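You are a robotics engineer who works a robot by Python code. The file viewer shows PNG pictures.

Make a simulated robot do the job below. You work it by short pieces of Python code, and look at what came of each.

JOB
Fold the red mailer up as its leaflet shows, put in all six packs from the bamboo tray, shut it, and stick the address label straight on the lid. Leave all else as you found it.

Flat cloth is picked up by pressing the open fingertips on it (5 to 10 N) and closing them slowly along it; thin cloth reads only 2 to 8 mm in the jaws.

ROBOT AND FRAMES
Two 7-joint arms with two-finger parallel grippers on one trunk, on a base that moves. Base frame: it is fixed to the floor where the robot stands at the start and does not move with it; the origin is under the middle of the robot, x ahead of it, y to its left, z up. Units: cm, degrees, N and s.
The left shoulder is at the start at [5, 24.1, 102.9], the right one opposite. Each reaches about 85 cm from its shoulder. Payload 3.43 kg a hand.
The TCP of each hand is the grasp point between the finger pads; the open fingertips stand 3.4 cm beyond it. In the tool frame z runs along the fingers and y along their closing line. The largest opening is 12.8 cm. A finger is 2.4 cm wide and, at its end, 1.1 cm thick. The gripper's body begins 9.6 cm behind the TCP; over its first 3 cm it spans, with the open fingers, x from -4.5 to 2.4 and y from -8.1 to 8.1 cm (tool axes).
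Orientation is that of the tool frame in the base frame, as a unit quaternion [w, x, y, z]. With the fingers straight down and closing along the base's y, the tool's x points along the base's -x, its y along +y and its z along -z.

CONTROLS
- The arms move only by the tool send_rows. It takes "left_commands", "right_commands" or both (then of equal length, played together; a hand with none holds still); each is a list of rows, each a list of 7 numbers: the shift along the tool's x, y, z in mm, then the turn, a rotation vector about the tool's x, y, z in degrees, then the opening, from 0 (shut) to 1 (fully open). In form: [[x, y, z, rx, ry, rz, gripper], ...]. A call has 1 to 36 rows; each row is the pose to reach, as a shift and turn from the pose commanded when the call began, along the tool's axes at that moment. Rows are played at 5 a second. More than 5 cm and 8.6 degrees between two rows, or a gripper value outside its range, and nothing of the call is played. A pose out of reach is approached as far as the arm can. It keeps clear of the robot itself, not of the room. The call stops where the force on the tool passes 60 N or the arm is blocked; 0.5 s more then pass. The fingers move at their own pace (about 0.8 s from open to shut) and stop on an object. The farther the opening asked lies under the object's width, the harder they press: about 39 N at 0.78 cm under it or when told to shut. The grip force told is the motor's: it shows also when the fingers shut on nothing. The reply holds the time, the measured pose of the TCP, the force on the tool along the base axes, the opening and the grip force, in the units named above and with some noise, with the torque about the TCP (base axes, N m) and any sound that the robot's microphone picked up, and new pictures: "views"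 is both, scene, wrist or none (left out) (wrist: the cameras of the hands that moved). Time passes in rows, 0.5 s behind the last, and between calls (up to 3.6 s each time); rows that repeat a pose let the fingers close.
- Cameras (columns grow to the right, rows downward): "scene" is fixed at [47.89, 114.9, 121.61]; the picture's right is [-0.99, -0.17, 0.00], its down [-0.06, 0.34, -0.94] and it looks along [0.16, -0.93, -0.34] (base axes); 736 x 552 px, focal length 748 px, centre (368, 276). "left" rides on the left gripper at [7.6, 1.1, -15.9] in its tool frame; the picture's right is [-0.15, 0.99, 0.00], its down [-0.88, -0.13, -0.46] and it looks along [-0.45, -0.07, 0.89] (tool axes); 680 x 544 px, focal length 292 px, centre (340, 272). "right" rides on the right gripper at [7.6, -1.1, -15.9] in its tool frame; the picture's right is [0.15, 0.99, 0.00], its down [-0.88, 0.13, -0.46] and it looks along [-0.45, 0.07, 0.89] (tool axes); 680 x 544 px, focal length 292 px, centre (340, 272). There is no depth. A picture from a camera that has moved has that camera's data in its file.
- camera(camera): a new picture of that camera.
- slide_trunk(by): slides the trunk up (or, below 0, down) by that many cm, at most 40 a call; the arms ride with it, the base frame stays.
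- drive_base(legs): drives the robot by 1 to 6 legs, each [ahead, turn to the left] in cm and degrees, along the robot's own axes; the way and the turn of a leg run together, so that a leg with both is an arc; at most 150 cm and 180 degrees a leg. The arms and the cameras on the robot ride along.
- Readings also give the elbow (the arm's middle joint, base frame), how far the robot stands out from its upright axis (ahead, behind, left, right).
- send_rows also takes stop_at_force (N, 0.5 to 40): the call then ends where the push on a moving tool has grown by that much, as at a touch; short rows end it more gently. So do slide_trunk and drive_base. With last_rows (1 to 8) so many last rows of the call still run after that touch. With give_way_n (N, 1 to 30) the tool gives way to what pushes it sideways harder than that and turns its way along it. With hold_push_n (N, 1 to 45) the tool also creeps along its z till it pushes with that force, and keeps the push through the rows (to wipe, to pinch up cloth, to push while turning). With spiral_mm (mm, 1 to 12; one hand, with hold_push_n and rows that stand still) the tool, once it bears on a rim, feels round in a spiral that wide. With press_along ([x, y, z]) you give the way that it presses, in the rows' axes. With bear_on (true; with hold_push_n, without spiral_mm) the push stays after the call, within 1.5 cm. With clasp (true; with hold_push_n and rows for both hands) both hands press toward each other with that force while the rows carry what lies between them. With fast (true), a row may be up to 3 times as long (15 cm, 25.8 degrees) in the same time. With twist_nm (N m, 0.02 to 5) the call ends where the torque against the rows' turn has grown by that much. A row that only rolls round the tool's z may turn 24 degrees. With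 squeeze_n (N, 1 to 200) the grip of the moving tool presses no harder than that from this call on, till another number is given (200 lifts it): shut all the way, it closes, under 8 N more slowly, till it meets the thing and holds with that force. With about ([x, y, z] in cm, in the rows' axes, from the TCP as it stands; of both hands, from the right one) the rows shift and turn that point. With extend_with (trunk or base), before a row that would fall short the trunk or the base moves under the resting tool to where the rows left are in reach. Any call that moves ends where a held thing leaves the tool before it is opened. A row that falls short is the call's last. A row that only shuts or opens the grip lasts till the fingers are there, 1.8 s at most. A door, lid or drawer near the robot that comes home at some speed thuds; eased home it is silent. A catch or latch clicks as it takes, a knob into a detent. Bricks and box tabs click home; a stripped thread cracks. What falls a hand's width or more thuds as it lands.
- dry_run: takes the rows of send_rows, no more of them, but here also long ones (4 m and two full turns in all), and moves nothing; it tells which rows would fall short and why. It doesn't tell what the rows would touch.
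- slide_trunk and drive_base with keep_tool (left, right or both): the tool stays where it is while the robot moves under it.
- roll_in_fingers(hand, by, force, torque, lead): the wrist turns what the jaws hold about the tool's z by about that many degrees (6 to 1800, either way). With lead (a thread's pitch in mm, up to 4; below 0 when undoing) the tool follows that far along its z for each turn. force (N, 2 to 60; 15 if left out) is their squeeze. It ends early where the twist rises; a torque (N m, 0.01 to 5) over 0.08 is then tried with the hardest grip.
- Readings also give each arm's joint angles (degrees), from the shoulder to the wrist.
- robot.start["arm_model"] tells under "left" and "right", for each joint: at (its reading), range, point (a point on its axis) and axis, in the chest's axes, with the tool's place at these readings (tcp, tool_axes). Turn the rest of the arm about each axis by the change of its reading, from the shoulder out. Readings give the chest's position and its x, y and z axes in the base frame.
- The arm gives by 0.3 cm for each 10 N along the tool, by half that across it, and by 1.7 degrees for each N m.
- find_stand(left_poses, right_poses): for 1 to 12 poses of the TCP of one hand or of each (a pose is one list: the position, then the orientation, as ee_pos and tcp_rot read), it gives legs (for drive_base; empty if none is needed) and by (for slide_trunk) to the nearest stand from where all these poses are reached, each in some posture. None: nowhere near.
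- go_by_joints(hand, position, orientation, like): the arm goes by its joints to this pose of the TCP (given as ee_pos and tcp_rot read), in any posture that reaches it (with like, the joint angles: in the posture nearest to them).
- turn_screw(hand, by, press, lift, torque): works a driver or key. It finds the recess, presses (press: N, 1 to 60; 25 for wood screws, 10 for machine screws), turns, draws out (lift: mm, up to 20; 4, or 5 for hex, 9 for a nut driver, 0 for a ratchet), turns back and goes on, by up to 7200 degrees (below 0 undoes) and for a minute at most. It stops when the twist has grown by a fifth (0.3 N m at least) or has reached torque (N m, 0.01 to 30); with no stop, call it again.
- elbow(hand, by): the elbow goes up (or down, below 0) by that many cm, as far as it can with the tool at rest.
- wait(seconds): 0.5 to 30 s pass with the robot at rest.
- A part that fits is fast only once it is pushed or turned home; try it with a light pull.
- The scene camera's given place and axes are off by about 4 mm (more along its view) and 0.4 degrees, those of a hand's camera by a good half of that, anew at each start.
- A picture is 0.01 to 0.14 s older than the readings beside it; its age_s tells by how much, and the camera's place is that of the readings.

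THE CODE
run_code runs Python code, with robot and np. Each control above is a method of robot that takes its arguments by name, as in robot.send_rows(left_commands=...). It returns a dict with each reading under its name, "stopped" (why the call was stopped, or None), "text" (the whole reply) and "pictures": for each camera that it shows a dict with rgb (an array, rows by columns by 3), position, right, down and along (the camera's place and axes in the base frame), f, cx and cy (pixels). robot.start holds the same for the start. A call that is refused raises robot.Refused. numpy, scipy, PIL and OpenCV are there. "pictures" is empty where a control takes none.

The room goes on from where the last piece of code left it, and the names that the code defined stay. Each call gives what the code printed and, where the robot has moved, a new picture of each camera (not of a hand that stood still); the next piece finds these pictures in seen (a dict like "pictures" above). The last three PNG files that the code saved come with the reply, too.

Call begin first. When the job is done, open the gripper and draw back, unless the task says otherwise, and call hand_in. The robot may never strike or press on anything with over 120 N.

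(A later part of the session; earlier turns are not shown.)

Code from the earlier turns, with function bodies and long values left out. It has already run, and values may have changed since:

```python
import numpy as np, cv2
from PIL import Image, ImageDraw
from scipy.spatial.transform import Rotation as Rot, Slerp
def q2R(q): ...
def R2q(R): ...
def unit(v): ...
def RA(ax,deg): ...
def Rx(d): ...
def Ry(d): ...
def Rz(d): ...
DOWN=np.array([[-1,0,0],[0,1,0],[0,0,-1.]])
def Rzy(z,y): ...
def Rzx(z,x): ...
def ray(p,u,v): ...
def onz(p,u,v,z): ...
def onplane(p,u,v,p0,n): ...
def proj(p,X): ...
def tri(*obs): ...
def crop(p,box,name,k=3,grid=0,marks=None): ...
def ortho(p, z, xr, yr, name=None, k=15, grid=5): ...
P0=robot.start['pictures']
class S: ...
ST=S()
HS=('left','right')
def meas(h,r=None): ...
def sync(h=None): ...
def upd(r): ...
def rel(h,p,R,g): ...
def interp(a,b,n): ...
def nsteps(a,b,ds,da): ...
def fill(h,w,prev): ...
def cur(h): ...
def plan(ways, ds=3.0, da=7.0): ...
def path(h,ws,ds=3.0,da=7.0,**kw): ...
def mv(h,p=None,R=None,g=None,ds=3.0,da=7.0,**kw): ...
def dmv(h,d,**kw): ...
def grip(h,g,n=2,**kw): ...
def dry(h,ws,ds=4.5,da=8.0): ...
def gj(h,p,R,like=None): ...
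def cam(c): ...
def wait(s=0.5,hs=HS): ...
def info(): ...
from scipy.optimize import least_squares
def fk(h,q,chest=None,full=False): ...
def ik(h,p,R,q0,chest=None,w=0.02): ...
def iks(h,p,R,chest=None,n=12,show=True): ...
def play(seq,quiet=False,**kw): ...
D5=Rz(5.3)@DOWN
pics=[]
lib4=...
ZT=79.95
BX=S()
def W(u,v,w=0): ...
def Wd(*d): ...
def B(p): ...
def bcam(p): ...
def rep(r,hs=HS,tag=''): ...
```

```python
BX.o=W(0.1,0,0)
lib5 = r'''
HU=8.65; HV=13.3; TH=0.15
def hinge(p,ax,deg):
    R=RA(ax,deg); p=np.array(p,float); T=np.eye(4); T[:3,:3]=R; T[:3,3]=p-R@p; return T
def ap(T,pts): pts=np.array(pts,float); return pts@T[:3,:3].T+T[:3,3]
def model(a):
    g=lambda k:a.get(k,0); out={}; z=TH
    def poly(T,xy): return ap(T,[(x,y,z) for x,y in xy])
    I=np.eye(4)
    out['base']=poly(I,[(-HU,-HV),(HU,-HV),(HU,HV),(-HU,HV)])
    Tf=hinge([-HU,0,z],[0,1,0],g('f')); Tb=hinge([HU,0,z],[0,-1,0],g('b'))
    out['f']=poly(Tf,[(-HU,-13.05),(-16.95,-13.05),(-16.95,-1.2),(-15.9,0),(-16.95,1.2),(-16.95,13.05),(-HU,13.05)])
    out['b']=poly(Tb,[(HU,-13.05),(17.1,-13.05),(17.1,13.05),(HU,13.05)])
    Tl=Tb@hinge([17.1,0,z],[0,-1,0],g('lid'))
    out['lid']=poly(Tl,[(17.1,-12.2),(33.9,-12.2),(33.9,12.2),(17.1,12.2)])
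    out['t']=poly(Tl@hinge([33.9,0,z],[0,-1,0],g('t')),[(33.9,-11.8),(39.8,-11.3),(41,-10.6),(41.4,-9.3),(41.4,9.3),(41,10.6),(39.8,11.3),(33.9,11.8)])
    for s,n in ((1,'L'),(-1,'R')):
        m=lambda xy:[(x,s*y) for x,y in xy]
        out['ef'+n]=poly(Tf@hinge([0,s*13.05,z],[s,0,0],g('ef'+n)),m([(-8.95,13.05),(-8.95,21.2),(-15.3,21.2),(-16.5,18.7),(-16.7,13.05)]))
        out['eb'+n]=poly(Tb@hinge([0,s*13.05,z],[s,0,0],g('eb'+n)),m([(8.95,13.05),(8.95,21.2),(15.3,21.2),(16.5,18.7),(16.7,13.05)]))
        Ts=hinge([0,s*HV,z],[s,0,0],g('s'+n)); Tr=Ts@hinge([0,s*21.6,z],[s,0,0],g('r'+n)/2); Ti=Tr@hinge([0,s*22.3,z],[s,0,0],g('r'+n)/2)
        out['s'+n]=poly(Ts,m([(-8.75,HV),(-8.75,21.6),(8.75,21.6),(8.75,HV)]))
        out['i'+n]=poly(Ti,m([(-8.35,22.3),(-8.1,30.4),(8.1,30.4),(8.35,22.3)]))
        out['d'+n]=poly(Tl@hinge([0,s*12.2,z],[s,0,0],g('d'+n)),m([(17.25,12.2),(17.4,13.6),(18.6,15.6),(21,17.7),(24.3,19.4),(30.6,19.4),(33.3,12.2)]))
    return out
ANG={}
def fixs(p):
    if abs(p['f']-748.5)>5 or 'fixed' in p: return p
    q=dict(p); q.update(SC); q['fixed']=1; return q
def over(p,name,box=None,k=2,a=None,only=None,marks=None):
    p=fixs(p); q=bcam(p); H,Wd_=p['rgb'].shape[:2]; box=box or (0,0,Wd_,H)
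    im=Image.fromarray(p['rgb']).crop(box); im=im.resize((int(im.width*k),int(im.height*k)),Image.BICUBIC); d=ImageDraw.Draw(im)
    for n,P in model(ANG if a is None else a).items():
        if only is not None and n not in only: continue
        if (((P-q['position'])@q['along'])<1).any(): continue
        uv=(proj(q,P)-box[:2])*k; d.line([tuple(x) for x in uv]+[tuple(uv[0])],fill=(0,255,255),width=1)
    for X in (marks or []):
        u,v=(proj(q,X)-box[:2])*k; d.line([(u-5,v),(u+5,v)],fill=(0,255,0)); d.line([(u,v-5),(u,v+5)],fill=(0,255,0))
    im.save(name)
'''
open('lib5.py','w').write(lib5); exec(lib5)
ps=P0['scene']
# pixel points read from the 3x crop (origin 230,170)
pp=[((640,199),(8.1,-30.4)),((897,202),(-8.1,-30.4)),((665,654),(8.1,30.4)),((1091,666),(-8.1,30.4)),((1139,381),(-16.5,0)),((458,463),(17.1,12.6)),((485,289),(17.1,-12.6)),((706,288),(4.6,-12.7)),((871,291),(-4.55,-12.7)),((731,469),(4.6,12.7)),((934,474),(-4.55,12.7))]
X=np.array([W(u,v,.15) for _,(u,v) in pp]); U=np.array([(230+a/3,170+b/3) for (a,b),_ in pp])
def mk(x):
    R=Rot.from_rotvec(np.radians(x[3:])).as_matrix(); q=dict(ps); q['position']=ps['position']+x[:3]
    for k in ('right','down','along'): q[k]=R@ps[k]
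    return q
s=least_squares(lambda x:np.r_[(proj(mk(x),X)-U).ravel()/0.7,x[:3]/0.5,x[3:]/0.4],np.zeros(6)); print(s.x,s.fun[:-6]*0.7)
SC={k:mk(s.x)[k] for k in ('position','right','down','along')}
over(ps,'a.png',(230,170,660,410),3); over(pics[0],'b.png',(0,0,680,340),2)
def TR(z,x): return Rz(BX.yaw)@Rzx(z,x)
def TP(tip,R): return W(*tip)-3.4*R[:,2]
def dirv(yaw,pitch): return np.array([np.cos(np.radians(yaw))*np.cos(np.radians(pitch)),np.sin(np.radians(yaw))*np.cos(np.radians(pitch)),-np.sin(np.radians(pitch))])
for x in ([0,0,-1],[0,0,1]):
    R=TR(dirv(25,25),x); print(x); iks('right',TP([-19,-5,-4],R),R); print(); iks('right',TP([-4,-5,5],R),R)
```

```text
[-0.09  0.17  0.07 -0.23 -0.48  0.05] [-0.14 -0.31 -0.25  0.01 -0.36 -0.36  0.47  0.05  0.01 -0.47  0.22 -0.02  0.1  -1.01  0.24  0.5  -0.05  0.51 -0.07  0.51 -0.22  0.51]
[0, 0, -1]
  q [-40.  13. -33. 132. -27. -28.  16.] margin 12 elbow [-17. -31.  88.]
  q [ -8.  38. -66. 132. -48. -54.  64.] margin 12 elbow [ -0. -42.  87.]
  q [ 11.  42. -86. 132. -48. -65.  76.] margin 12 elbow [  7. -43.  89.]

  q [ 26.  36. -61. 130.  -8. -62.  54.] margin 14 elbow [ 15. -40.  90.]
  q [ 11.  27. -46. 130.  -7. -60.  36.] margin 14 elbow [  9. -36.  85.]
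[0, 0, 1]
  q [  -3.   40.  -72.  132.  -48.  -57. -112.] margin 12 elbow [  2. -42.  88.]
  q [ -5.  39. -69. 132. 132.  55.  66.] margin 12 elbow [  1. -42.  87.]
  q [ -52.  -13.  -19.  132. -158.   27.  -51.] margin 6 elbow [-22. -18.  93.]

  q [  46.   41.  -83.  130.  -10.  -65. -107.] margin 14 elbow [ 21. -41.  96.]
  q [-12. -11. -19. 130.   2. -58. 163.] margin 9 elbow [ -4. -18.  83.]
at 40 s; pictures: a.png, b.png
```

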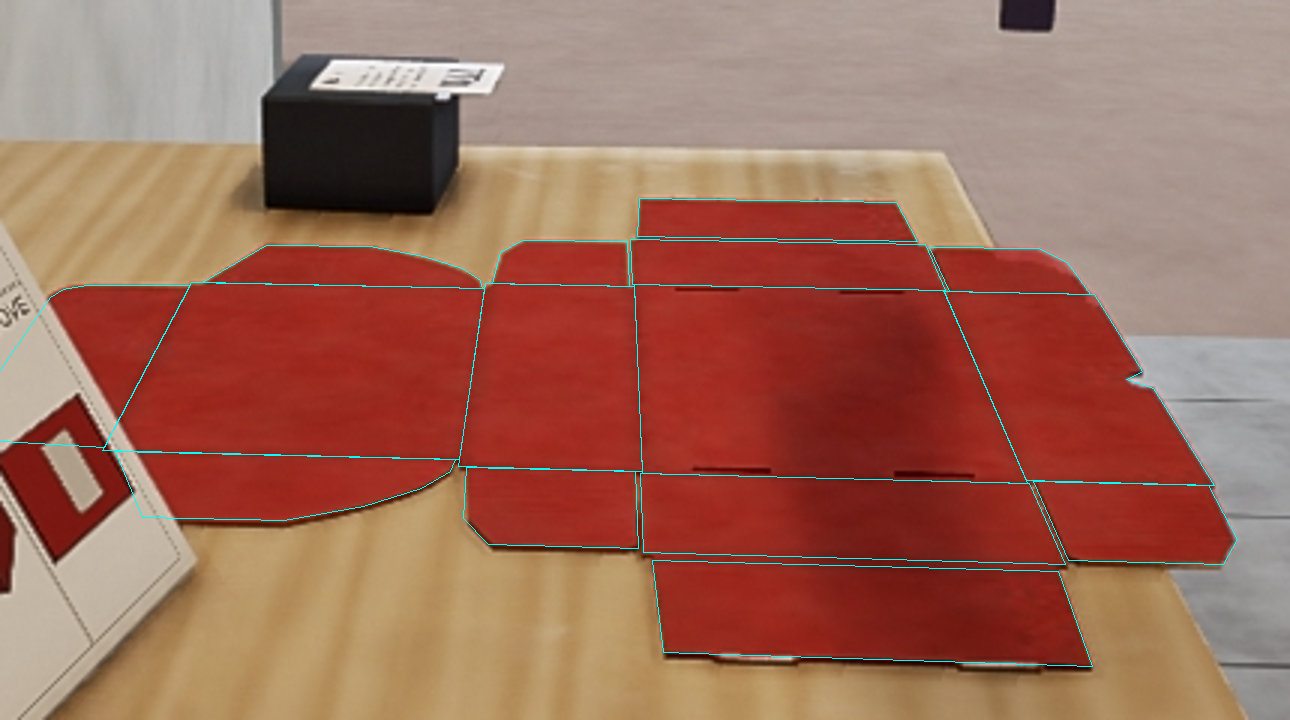

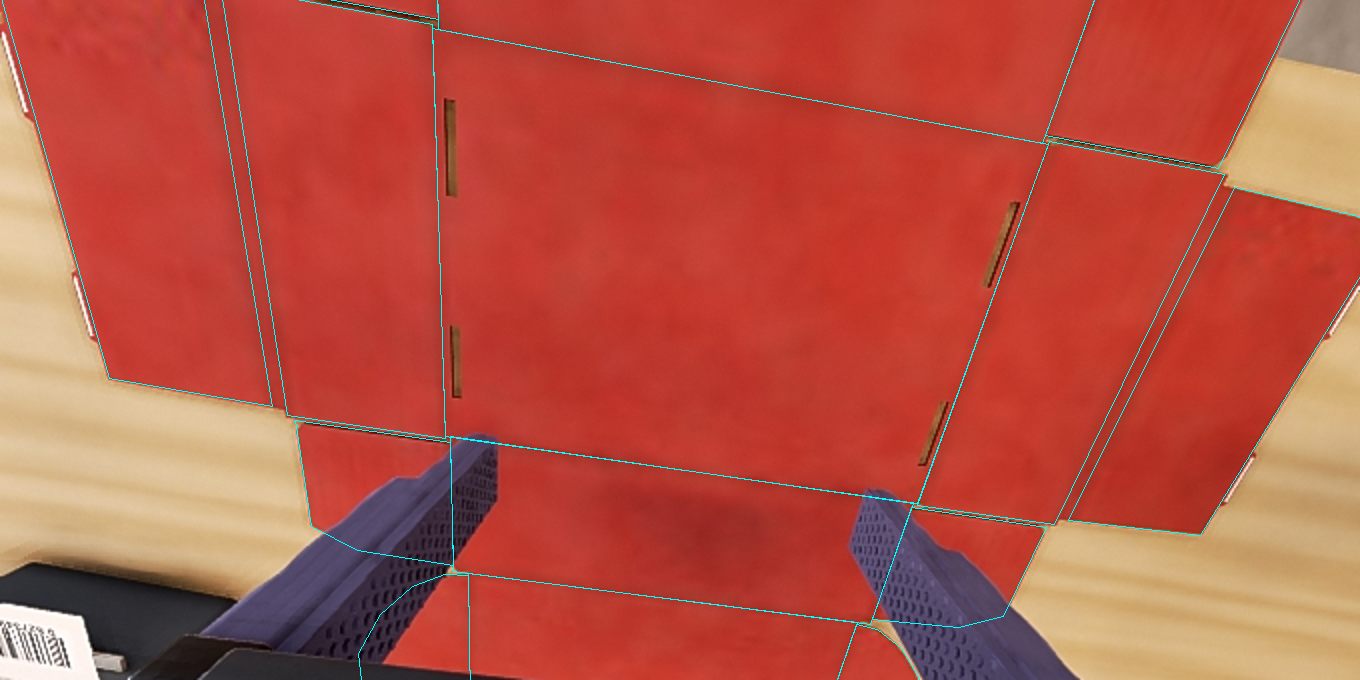

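```python
lib6=r'''
def TR(z,x): return Rz(BX.yaw)@Rzx(z,x)
def TP(tip,R): return W(*tip)-3.4*R[:,2]
def dirv(yaw,pitch): return np.array([np.cos(np.radians(yaw))*np.cos(np.radians(pitch)),np.sin(np.radians(yaw))*np.cos(np.radians(pitch)),-np.sin(np.radians(pitch))])
def T(tip,R,g=None): return (TP(tip,R),R,g)
def tipof(h): p,R=ST.cmd[h]; return B(p+3.4*R[:,2])
def hold(h,n=12,**kw):
    p,R=ST.cmd[h]
    r=upd(robot.send_rows(**{h+'_commands':[[0,0,0,0,0,0,ST.grip[h]]]*8},hold_push_n=n,bear_on=True,**kw)); rep(r,[h]); sync(h); return r
def trunk(by,**kw):
    r=upd(robot.slide_trunk(by=by,**kw)); rep(r); sync(); return r
def drive(legs,**kw):
    r=upd(robot.drive_base(legs=legs,**kw)); rep(r); sync(); print(r['robot x, y, heading']); return r
def sup(R,n,hx=1.2,hy=1.1):
    Rb=Rz(BX.yaw).T@R; return abs(Rb[:,0]@n)*hx+abs(Rb[:,1]@n)*hy
'''
open('lib6.py','w').write(lib6); exec(lib6)
dmv('right',[-8,0,8])
trunk(6)
RD=TR([0,0,-1],[-1,0,0])
mv('left',*T([4,5,6],RD))
r=mv('left',*T([4,5,-0.5],RD),ds=0.4,stop_at_force=3)
hold('left',12)
RF=TR(dirv(25,25),[0,0,-1])
dry('right',[T([-20,-12,8],RF),T([-21,-7,-3],RF),T([-15,-5,-3],RF),T([-12,-5,5],RF),T([-4,-5,6],RF)])
info()
```

```text
R tip [ -9.74 -35.52  10.89] err [ 0.02  0.29 -0.1 ] rot 0.3 F [ 0.04 -0.61  0.1 ] w 0.0 g 28.6
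 L tip [-4.   29.   30.54] err [-0.14  0.01  5.89] rot 0.4 F [-0.05 -0.5  -0.5 ] w 12.79 g 0.0
 R tip [ -9.84 -35.46  16.98] err [-0.09  0.34  5.99] rot 0.3 F [-0.11 -0.09 -0.6 ] w 0.0 g 27.7
 L tip [3.94 4.9  6.1 ] err [-0.04 -0.09  0.1 ] rot 0.3 F [-0.6   0.06  0.1 ] w 12.79 g 0.1
 L tip [4.25 4.82 0.38] err [ 0.27 -0.14  0.88] rot 0.2 F [ 0.1  -0.01 -0.2 ] w 12.79 g 0.1
   !! stopped in row 17 (left hand): the force on the tool changed by as much as was asked; the commanded pose now lies on the row's line, as far along as the tool got
 L tip [4.26 4.83 0.35] err [ 0.01 -0.01 -0.03] rot 0.3 F [-1.76  0.46 11.8 ] w 12.79 g 0.1
right hand would fall short: row 1, 2, 3, 4, 5 (row 1: joint 4 at its end (1 is at the shoulder); short by 16.0 cm and 39.0 degrees; another posture of the arm reaches the last pose; with extend_with the robot looks for a place from which the rows are in reach)
clock 51.2
left_joint angles [82.5, 7.7, -102.3, 52.8, 92.1, -75.0, 45.9]
left_elbow [27.05, 29.36, 115.08]
right_joint angles [121.2, 62.9, -120.7, 106.8, 102.2, -83.7, 39.2]
right_elbow [17.52, -49.56, 126.45]
trunk travel left (down, up) [-36.5, 3.6]
robot x, y, heading [-5.72, 0.17, 5.1]
chest position [-6.31, -0.31, 119.33]
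stands out [62.1, 28.0, 33.3, 58.0]
at 51 s; pictures: scene, right, left
```

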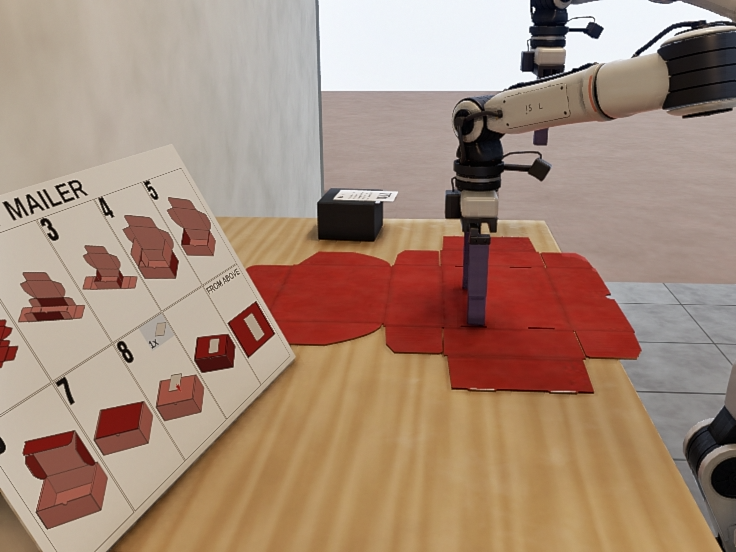

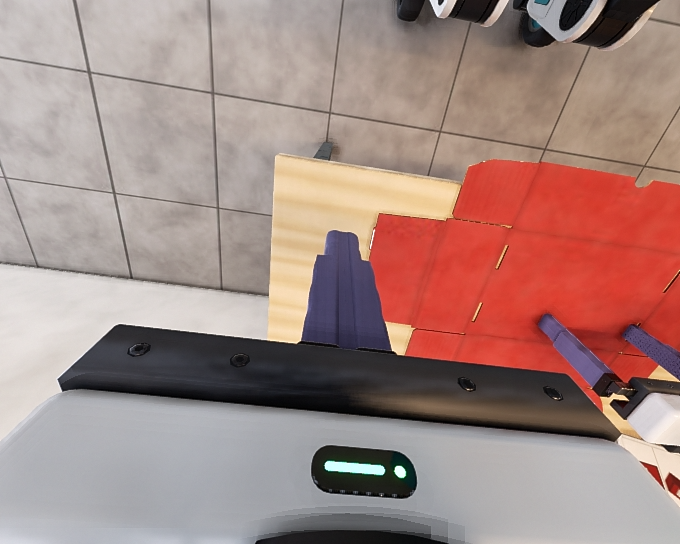

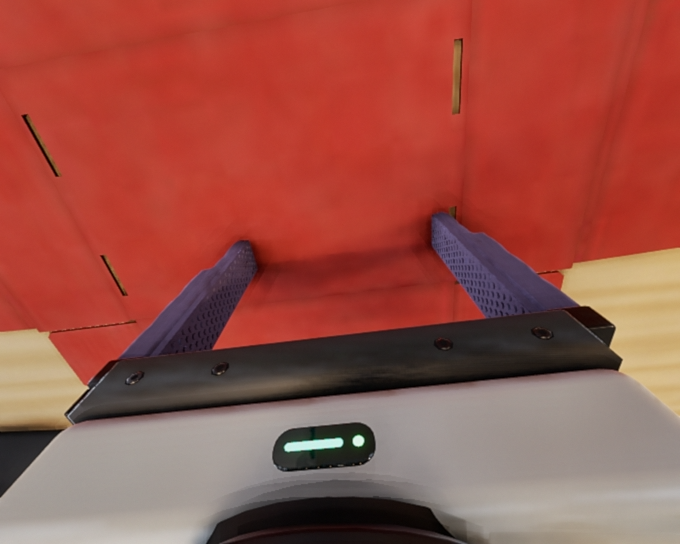

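```python
for tip in ([-21,-16,4],[-20,-7,-3],[-15,-5,-3],[-4,-5,6]):
    print(tip); iks('right',TP(tip,RF),RF)
```

```text
[-21, -16, 4]
  q [-53.  30. -13. 140.  -9. -18.  18.] margin 4 elbow [-18. -41. 101.]
  q [-54.  23.  -9. 140.  10. -18.  -4.] margin 4 elbow [-20. -38. 101.]
  q [-39.  54. -33. 140. -51. -33.  73.] margin 4 elbow [ -8. -49. 104.]
  q [ -9.  67. -67. 140. -58. -50.  90.] margin 4 elbow [  2. -52. 106.]
[-20, -7, -3]
  q [-41.  16. -29. 123. -33. -17.  28.] margin 21 elbow [-17. -33.  95.]
  q [-13.  40. -63. 123. -58. -44.  76.] margin 21 elbow [ -2. -43.  95.]
  q [  3.  44. -81. 123. -57. -55.  85.] margin 21 elbow [  4. -44.  96.]
[-15, -5, -3]
  q [-31.  12. -30. 119. -23. -23.  19.] margin 25 elbow [-13. -30.  92.]
  q [ -7.  34. -59. 119. -47. -42.  67.] margin 25 elbow [ -0. -40.  93.]
  q [ 12.  39. -81. 119. -48. -55.  83.] margin 25 elbow [  8. -41.  95.]
[-4, -5, 6]
  q [ 10.  30. -51. 122. -14. -50.  44.] margin 22 elbow [  8. -37.  92.]
  q [ 23.  37. -66. 122. -17. -54.  61.] margin 22 elbow [ 13. -40.  96.]
at 51 s; pictures: none, as the robot has not moved
```

```python
RF=TR(dirv(25,30),[0,0,-1])
o=iks('right',TP([-8,-16,14],RF),RF)
gj('right',TP([-8,-16,14],RF),RF,like=[15,45,-65,130,-20,-55,60])
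dry('right',[T([-14,-10,7],RF),T([-20.5,-7,3],RF),T([-20,-7,-3],RF),T([-15,-5,-3],RF),T([-12,-5,5],RF),T([-4,-5,6],RF)])
```

```text
q [ 22.  64. -51. 144.   8. -54.  57.] margin 0 elbow [ 10. -50. 106.]
  q [  -1.   47.  -24.  144. -164.   59. -148.] margin 0 elbow [  4. -46.  97.]
  q [  6.  55. -33. 144.  13. -57.  42.] margin 0 elbow [  7. -48. 101.]
  q [ -4.  41. -19. 144.  18. -61.  24.] margin 0 elbow [  3. -44.  95.]
Traceback (most recent call last):
  File "code15", line 4, in <module>
    gj('right',TP([-8,-16,14],RF),RF,like=[15,45,-65,130,-20,-55,60])
    ~~^^^^^^^^^^^^^^^^^^^^^^^^^^^^^^^^^^^^^^^^^^^^^^^^^^^^^^^^^^^^^^^
Refused: it found no way there; nothing moved
at 51 s; pictures: scene
```

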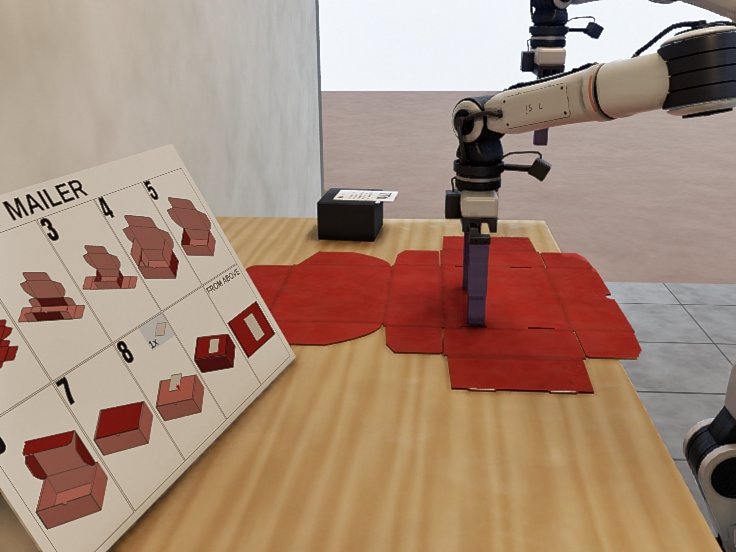

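```python
ws=[T([3,-32,10],TR(dirv(15,55),[-1,0,0])),T([3,-25,10],RF),T([-14,-10,4],RF),T([-20.5,-7,2],RF),T([-20,-7,-3],RF),T([-15,-5,-3],RF),T([-12,-5,5],RF),T([-4,-5,6],RF)]
dry('right',ws)
```

```text
right hand would fall short: row 4, 5, 6, 7 (row 4: the arm would meet the robot's body; short by 4.5 cm and 0.0 degrees; another posture of the arm reaches the last pose; with extend_with the robot looks for a place from which the rows are in reach)
at 51 s; pictures: scene
```

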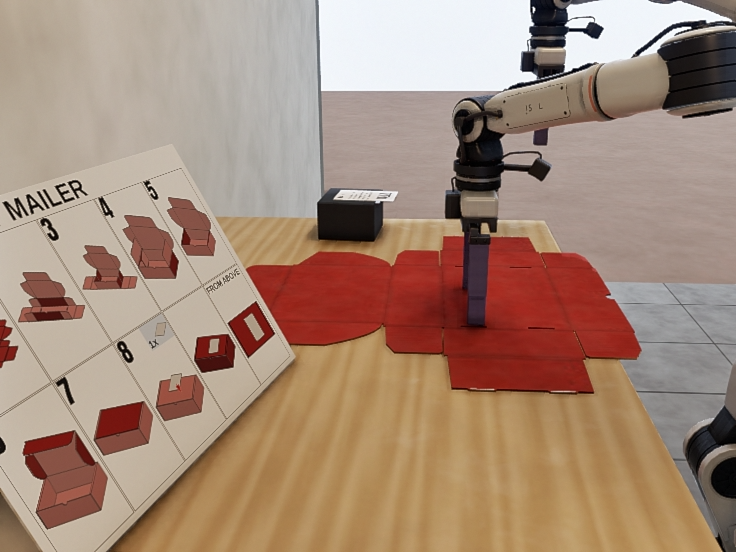

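```python
for yw,v in ((40,-8),(45,-7),(35,-9)):
    RF=TR(dirv(yw,28),[0,0,-1])
    ws=[T([3,-32,12],TR(dirv(15,55),[-1,0,0])),T([3,-22,11],RF),T([-14,-10,5],RF),T([-19.5,v-2,2],RF),T([-19,v-2,-3],RF),T([-15,v,-3],RF),T([-12,v,5],RF),T([-4,v,6],RF)]
    print(yw,v); dry('right',ws)
```

```text
40 -8
every row is in reach
45 -7
every row is in reach
35 -9
every row is in reach
at 51 s; pictures: scene
```

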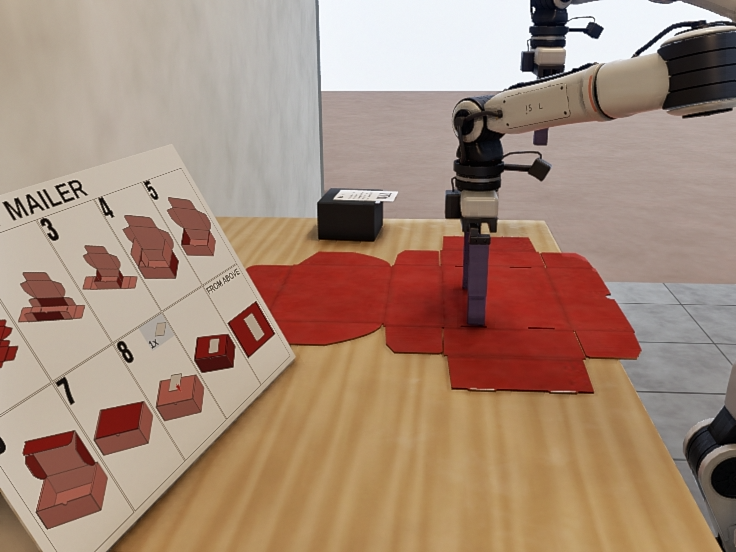

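```python
RF=TR(dirv(38,28),[0,0,-1]); v=-7.5
ws=[T([3,-32,12],TR(dirv(15,55),[-1,0,0])),T([3,-22,11],RF),T([-14,-10,6],RF),T([-19.5,v-2,3],RF),T([-19.5,v-2,-3.6],RF),T([-15,v,-3.6],RF)]
r=path('right',ws,ds=2.5)
def fw(th,r=6.3,v=v,R=RF,off=0):
    t=np.radians(th); e=np.array([-np.cos(t),0,np.sin(t)]); n=np.array([np.sin(t),0,np.cos(t)])
    return T(np.array([-HU,v,0.2])+r*e-(sup(R,n)+0.15+off)*n,R)
if not r['bad']:
    for th in (0,15,30,50):
        r=path('right',[fw(th)],ds=0.6); wait(1.5)
over(cam('scene'),'a.png',(400,170,700,410),3,a={'f':50})
```

```text
R tip [-14.86  -7.72  -3.56] err [ 0.15 -0.21  0.02] rot 0.4 F [ 0.99 -0.19 -0.7 ] w 0.0 g 27.8
 R tip [-14.84  -7.68  -1.02] err [ 0.12 -0.17 -0.03] rot 0.4 F [-1.36 -0.58 -3.9 ] w 0.0 g 27.7
 L tip [4.29 4.82 0.43] err [ 0.03 -0.01  0.08] rot 0.2 F [-1.02 -0.21 12.1 ] w 12.79 g 0.1
 R tip [-14.84  -7.68  -1.02] err [ 0.12 -0.17 -0.03] rot 0.4 F [-0.72 -0.23 -2.8 ] w 0.0 g 27.5
 R tip [-14.93  -7.57   0.45] err [ 0.18 -0.06  0.03] rot 0.2 F [ 0.4   1.07 -2.6 ] w 0.0 g 28.2
 L tip [4.37 4.89 0.48] err [0.1  0.07 0.13] rot 0.2 F [ 0.1  -1.11 13.1 ] w 12.78 g 0.0
 R tip [-14.98  -7.54   0.5 ] err [ 0.14 -0.04  0.08] rot 0.3 F [ 0.23  1.38 -3.1 ] w 0.0 g 28.1
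 R tip [-14.77  -7.5    1.83] err [ 0.14  0.02 -0.12] rot 0.3 F [ 0.15  0.49 -3.4 ] w 0.0 g 28.0
 L tip [4.47 4.78 0.7 ] err [ 0.21 -0.03  0.35] rot 0.2 F [-0.43 -1.37 12.2 ] w 12.78 g 0.0
 R tip [-14.77  -7.5    1.84] err [ 0.14  0.02 -0.11] rot 0.3 F [ 0.41 -0.94 -1.9 ] w 0.0 g 27.5
 R tip [-13.96  -7.59   3.81] err [ 0.04 -0.09 -0.14] rot 0.3 F [-3.28 -0.7  -3.6 ] w 0.0 g 27.9
 L tip [4.34 4.76 0.95] err [ 0.06 -0.05  0.6 ] rot 0.4 F [ 2.51 -1.14 12.7 ] w 12.78 g 0.1
 R tip [-13.94  -7.6    3.84] err [ 0.06 -0.09 -0.11] rot 0.3 F [-2.35 -0.38 -2.5 ] w 0.0 g 28.1
at 68 s; pictures: scene, right, left, a.png
```

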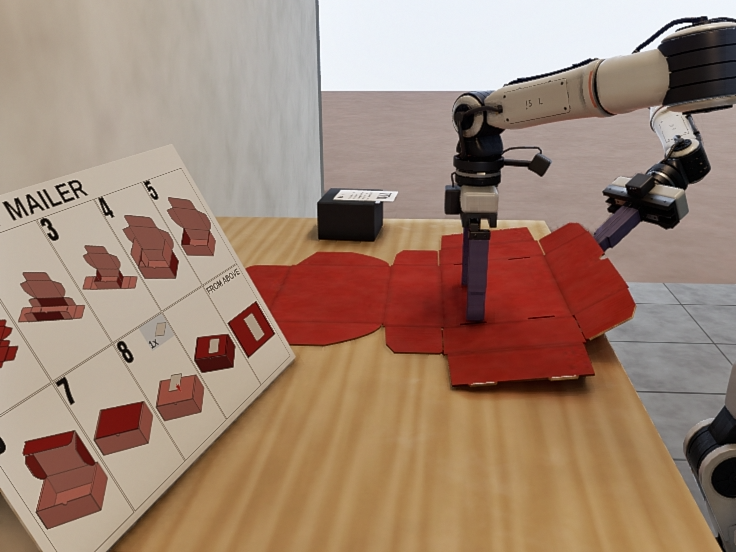

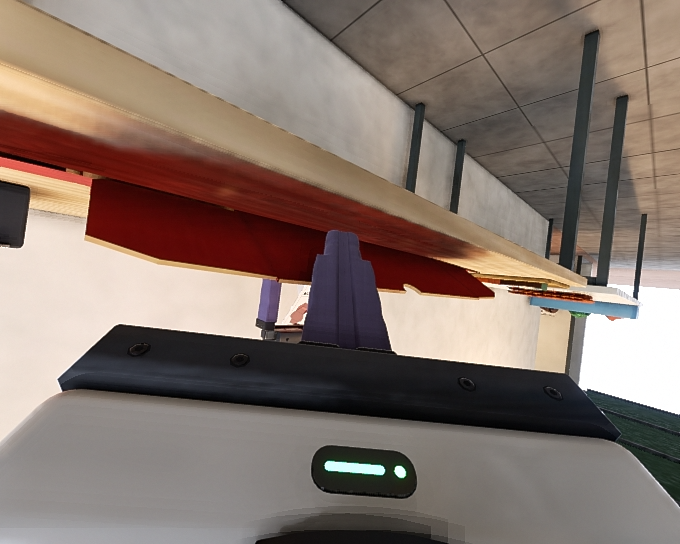

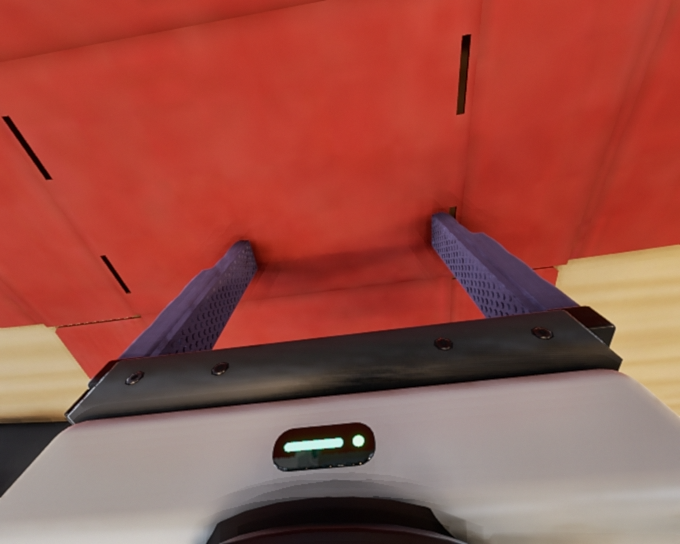

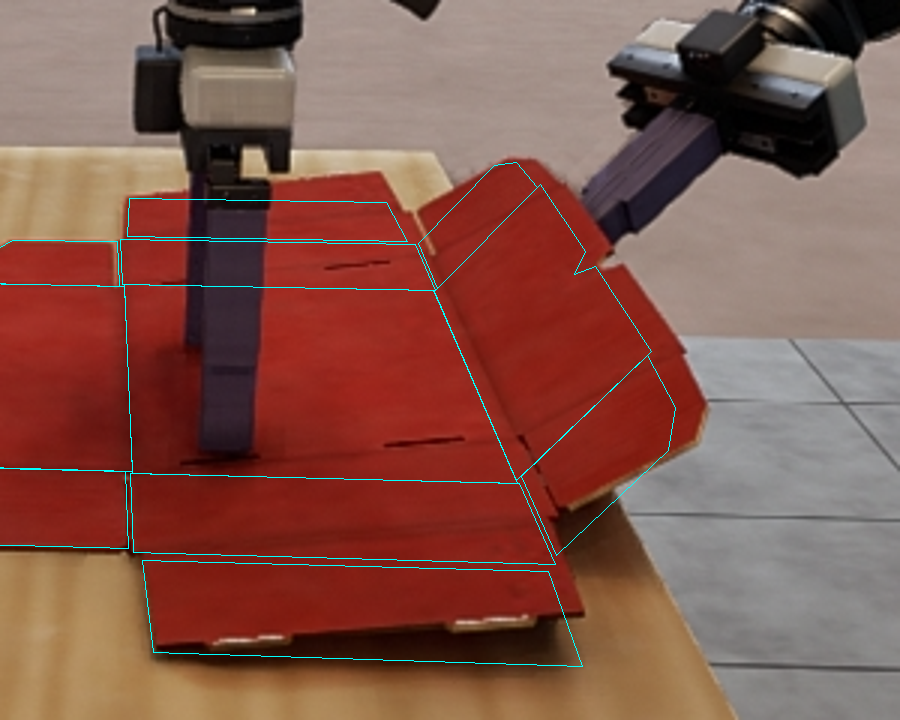

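```python
r=path('right',[fw(30),fw(15),fw(0),T([-15,v,-3.6],RF)],ds=0.8)
dmv('left',[0,0,2])
p=cam('scene'); over(p,'a.png',(400,170,700,410),3,a={'f':15})
over(cam('left'),'b.png',(0,0,680,400),2,a={'f':15})
```

```text
R tip [-14.81  -7.47  -3.46] err [0.18 0.04 0.11] rot 0.5 F [ 0.06 -0.41  0.6 ] w 0.0 g 28.3
 L tip [4.18 4.92 1.75] err [-0.09  0.1  -0.6 ] rot 0.3 F [-0.1   0.01 -0.2 ] w 12.79 g 0.0
at 71 s; pictures: scene, right, left, a.png, b.png
```

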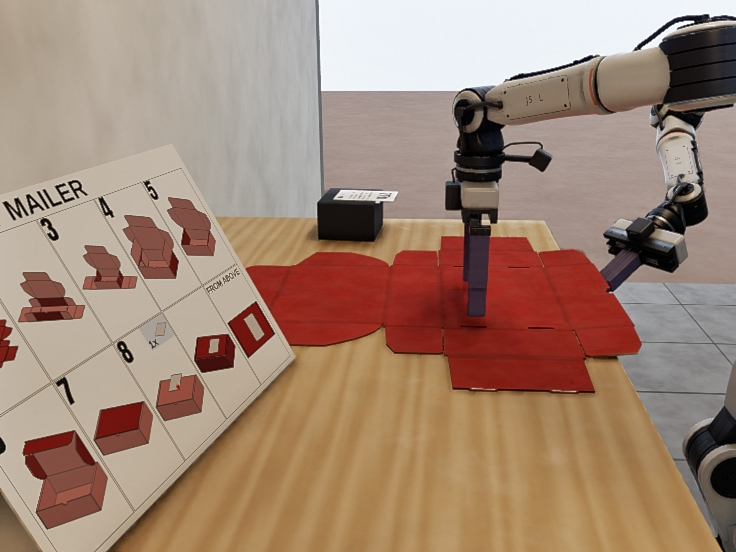

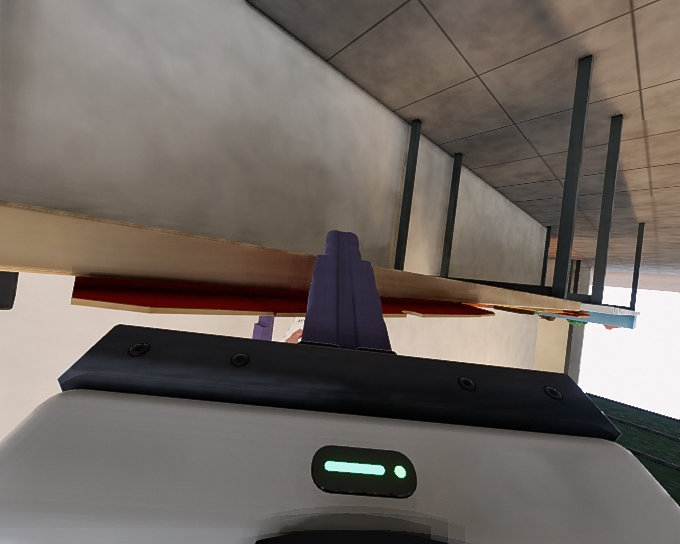

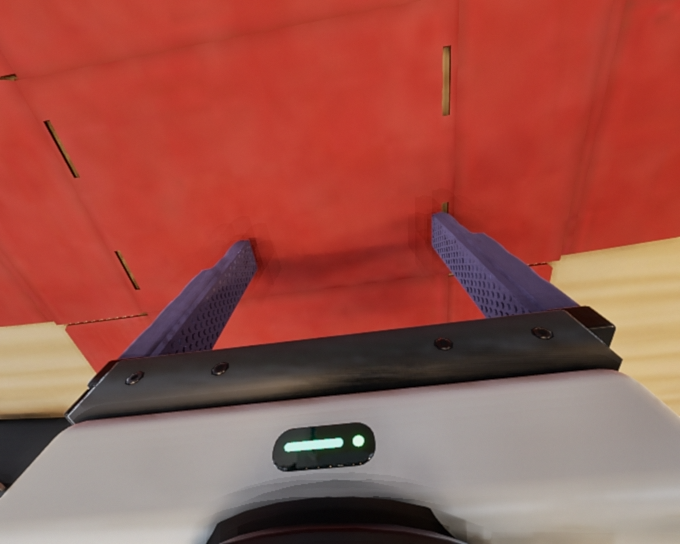

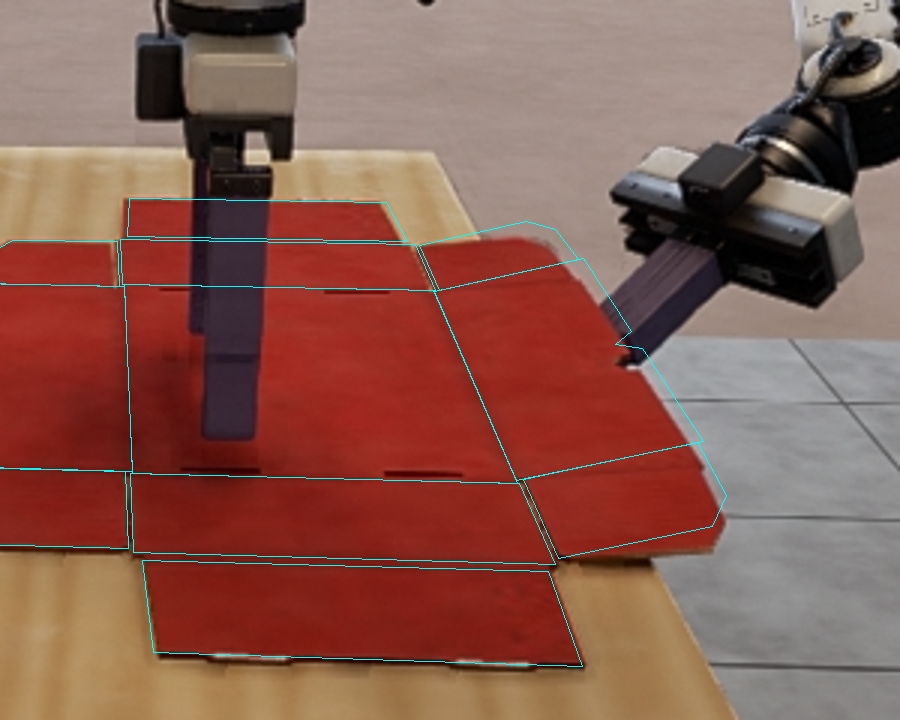

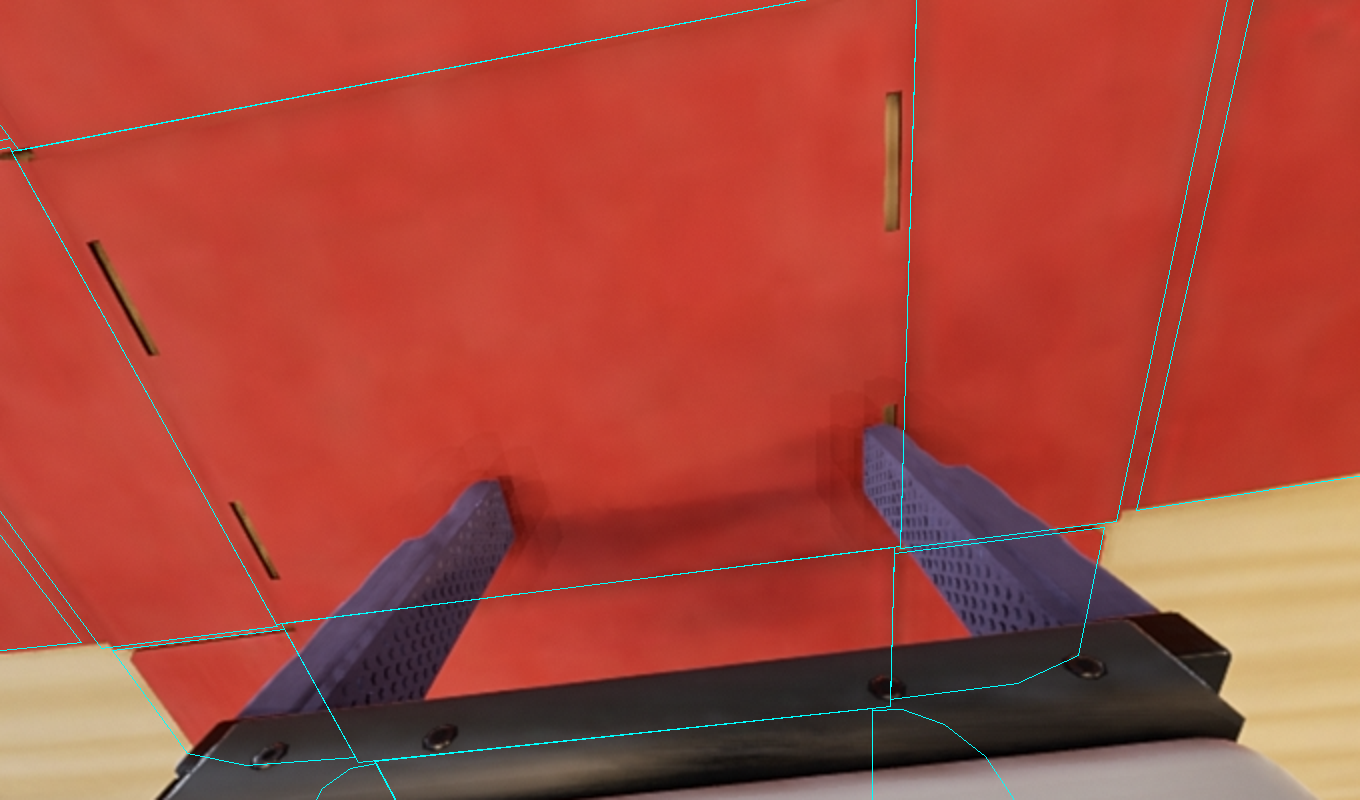

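```python
sync('left')
mv('left',*T([0.3,4,1.5],RD))
r=mv('left',*T([0.3,4,-0.5],RD),ds=0.3,stop_at_force=3)
hold('left',20)
for th in (30,60,90):
    r=path('right',[fw(t) for t in np.arange(th-30,th+1,10)],ds=0.7,quiet=True); wait(1.5)
over(cam('scene'),'a.png',(400,170,700,410),3,a={'f':90})
r=path('right',[fw(t) for t in np.arange(80,19,-10)],ds=0.7); wait(1.5)
over(cam('scene'),'b.png',(400,170,700,410),3,a={'f':45})
```

```text
L tip [0.5  3.92 1.39] err [ 0.21 -0.07 -0.11] rot 0.2 F [-0.5   1.15 -1.  ] w 12.79 g 0.1
 L tip [0.4  3.97 0.31] err [ 0.1  -0.03  0.81] rot 0.2 F [-0.03  0.71  0.1 ] w 12.79 g 0.2
   !! stopped in row 6 (left hand): the force on the tool changed by as much as was asked; the commanded pose now lies on the row's line, as far along as the tool got
 L tip [0.4  3.95 0.28] err [ 0.   -0.01 -0.03] rot 0.2 F [-4.25  4.01 20.5 ] w 12.77 g 0.0
 L tip [0.41 3.94 0.28] err [ 0.01 -0.01  0.  ] rot 0.0 F [-4.05  3.99 20.  ] w 12.77 g 0.0
 R tip [-14.89  -7.4    2.05] err [0.01 0.11 0.1 ] rot 0.3 F [-0.44 -0.36 -4.1 ] w 0.0 g 27.8
 L tip [0.55 3.87 0.39] err [ 0.15 -0.07  0.11] rot 0.5 F [-1.38  2.44 18.7 ] w 12.77 g 0.1
 R tip [-13.3   -7.43   4.85] err [-0.07  0.06  0.02] rot 0.2 F [-0.55 -1.56 -4.9 ] w 0.0 g 28.1
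 L tip [0.52 3.82 0.35] err [ 0.11 -0.12  0.07] rot 0.9 F [-0.35  2.74 20.9 ] w 12.77 g 0.0
 R tip [-9.84 -7.38  6.81] err [0.06 0.11 0.29] rot 0.4 F [-2.2 -1.  -2.7] w 0.0 g 28.0
 R tip [-15.03  -7.59   0.94] err [ 0.05 -0.08  0.01] rot 0.5 F [ 0.14  1.49 -0.7 ] w 0.0 g 28.0
 L tip [0.51 3.81 0.35] err [ 0.11 -0.13  0.07] rot 0.8 F [ 0.5   1.06 19.3 ] w 12.77 g 0.1
 R tip [-15.03  -7.59   0.95] err [ 0.05 -0.08  0.02] rot 0.5 F [ 0.34 -0.63 -0.3 ] w 0.0 g 28.5
at 91 s; pictures: scene, right, left, a.png, b.png
```

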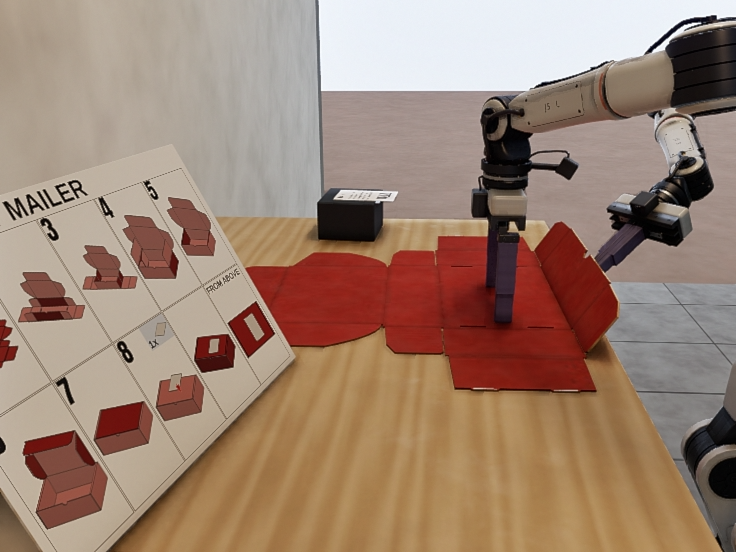

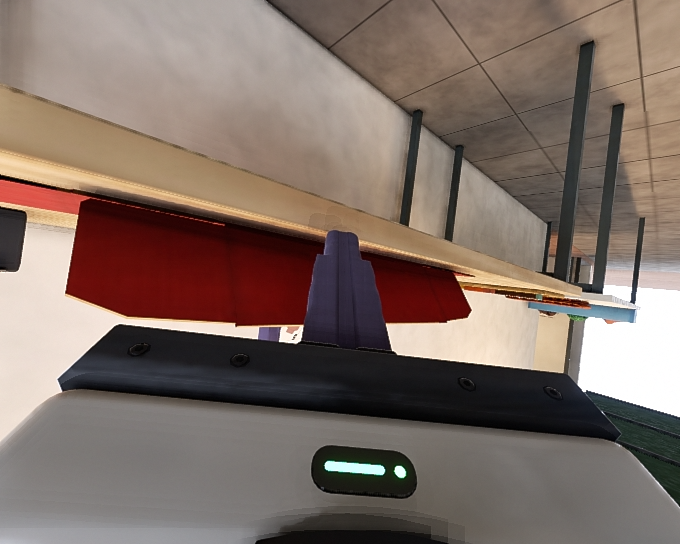

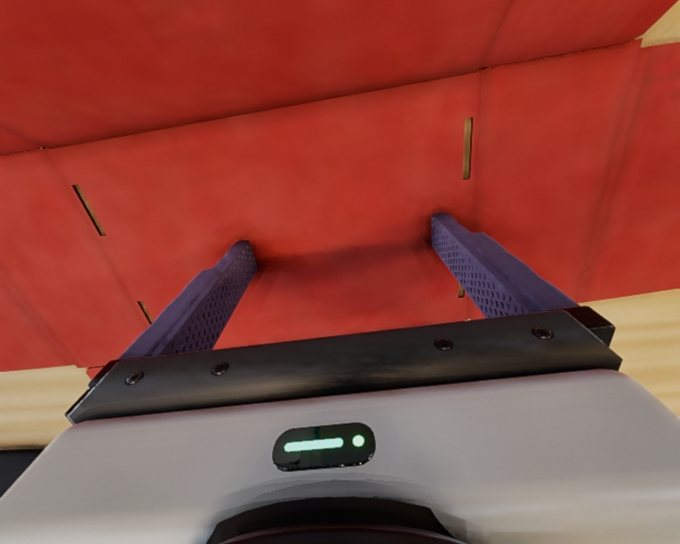

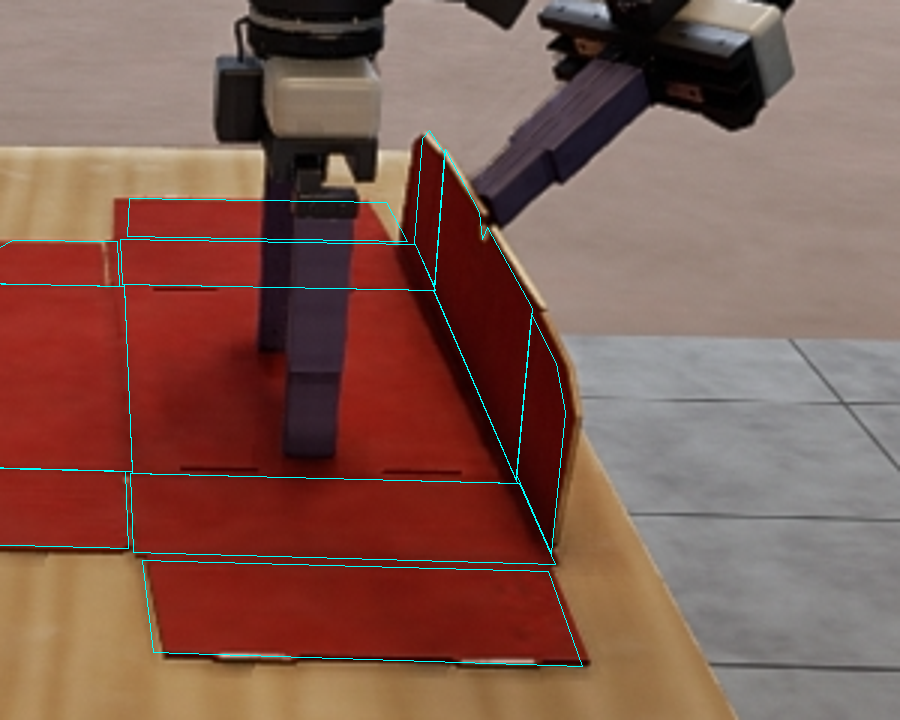

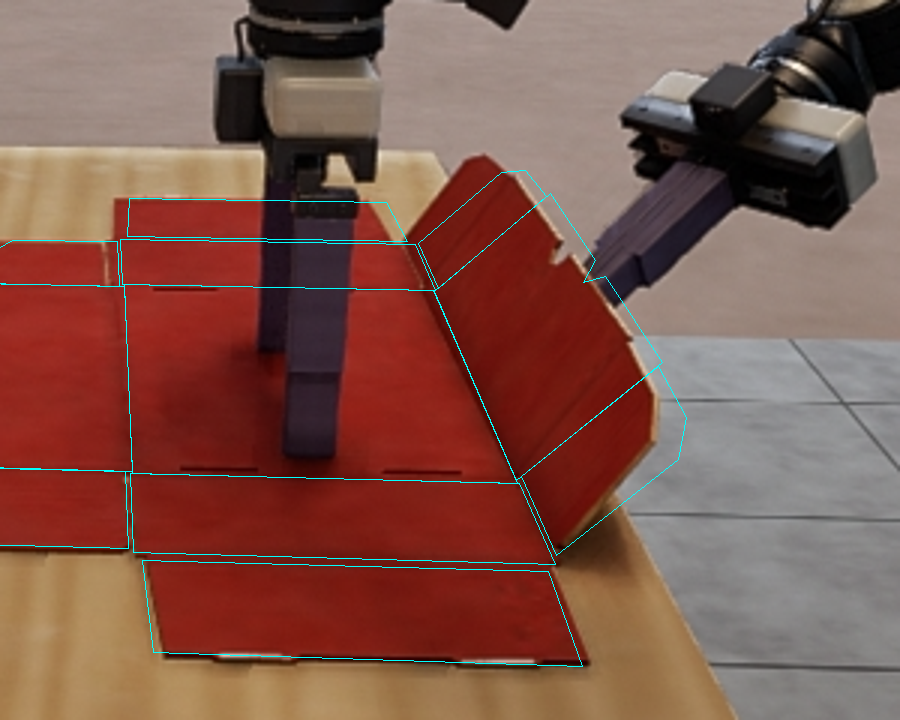

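```python
lib7=r'''
def fitbox(obs,free=(),pose=True,a0=None,show=True):
    # obs: (pic,u,v,panel,index) or (pic,u,v,(bu,bv,bw))
    a=dict(ANG if a0 is None else a0); o0=BX.o.copy(); y0=BX.yaw
    def f(x):
        aa=dict(a); aa.update(zip(free,x[3:])); M=model(aa); res=[]
        for ob in obs:
            P=M[ob[3]][ob[4]] if isinstance(ob[3],str) else np.array(ob[3],float)
            X=o0+np.array([x[0],x[1],0])+Rz(y0+x[2])@P
            res+=list(proj(fixs(ob[0]),X)-[ob[1],ob[2]])
        return np.r_[res,x[:3]*(0.05 if pose else 1e3),(x[3:]-[a.get(k,0) for k in free])*0.003]
    s=least_squares(f,np.r_[0,0,0,[a.get(k,0) for k in free]].astype(float))
    BX.o=o0+[s.x[0],s.x[1],0]; BX.yaw=y0+s.x[2]; ANG.update({k:round(float(v),1) for k,v in zip(free,s.x[3:])})
    if show: print('o',BX.o,'yaw %.2f'%BX.yaw,{k:ANG[k] for k in free},'res',s.fun[:2*len(obs)].round(1))
'''
open('lib7.py','w').write(lib7); exec(lib7)
TH=0.25
pl=seen['left']
fitbox([(pl,468,148,(-4.6,12.72,.25)),(pl,89,210,(-4.6,-12.72,.25)),(seen['scene'],400+185/3,170+289/3,(4.6,-12.72,.25)),(seen['scene'],400+219/3,170+468/3,(4.6,12.72,.25)),(seen['scene'],400+423/3,170+471/3,(-4.6,12.72,.25))])
r=path('right',[fw(t,r=6.0) for t in (40,55,70,80,90,100,110,116,122)],ds=0.7); wait(2)
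over(cam('scene'),'a.png',(400,170,700,410),3,a={'f':122})
r=path('right',[fw(t,r=6.0) for t in (110,100,90,80,70)],ds=0.7); wait(1.5)
over(cam('scene'),'b.png',(400,170,700,410),3,a={'f':90})
```

```text
o [46.8   6.41 79.95] yaw 6.59 {} res [ 3.7  0.5 -4.   2.5  0.5 -0.5  0.6  0.2  0.2  0.2]
 R tip [-6.32 -7.51  5.79] err [-0.08 -0.03  0.05] rot 0.5 F [-6.73 -0.73 -1.7 ] w 0.0 g 28.0
 L tip [0.35 3.92 0.35] err [ 0.15 -0.13  0.07] rot 0.9 F [ 1.23  0.16 19.1 ] w 12.78 g 0.0
 R tip [-6.28 -7.5   5.81] err [-0.04 -0.02  0.06] rot 0.4 F [-6.29 -0.38 -1.4 ] w 0.0 g 27.7
 R tip [-11.94  -7.48   5.3 ] err [ 0.2   0.05 -0.02] rot 0.4 F [0.6  0.84 0.  ] w 0.0 g 27.9
 L tip [0.34 3.93 0.35] err [ 0.15 -0.13  0.07] rot 0.8 F [ 0.96  1.3  19.2 ] w 12.78 g 0.1
 R tip [-11.93  -7.47   5.31] err [ 0.21  0.06 -0.01] rot 0.4 F [-0.84  0.6  -0.2 ] w 0.0 g 28.2
at 102 s; pictures: scene, right, a.png, b.png
```

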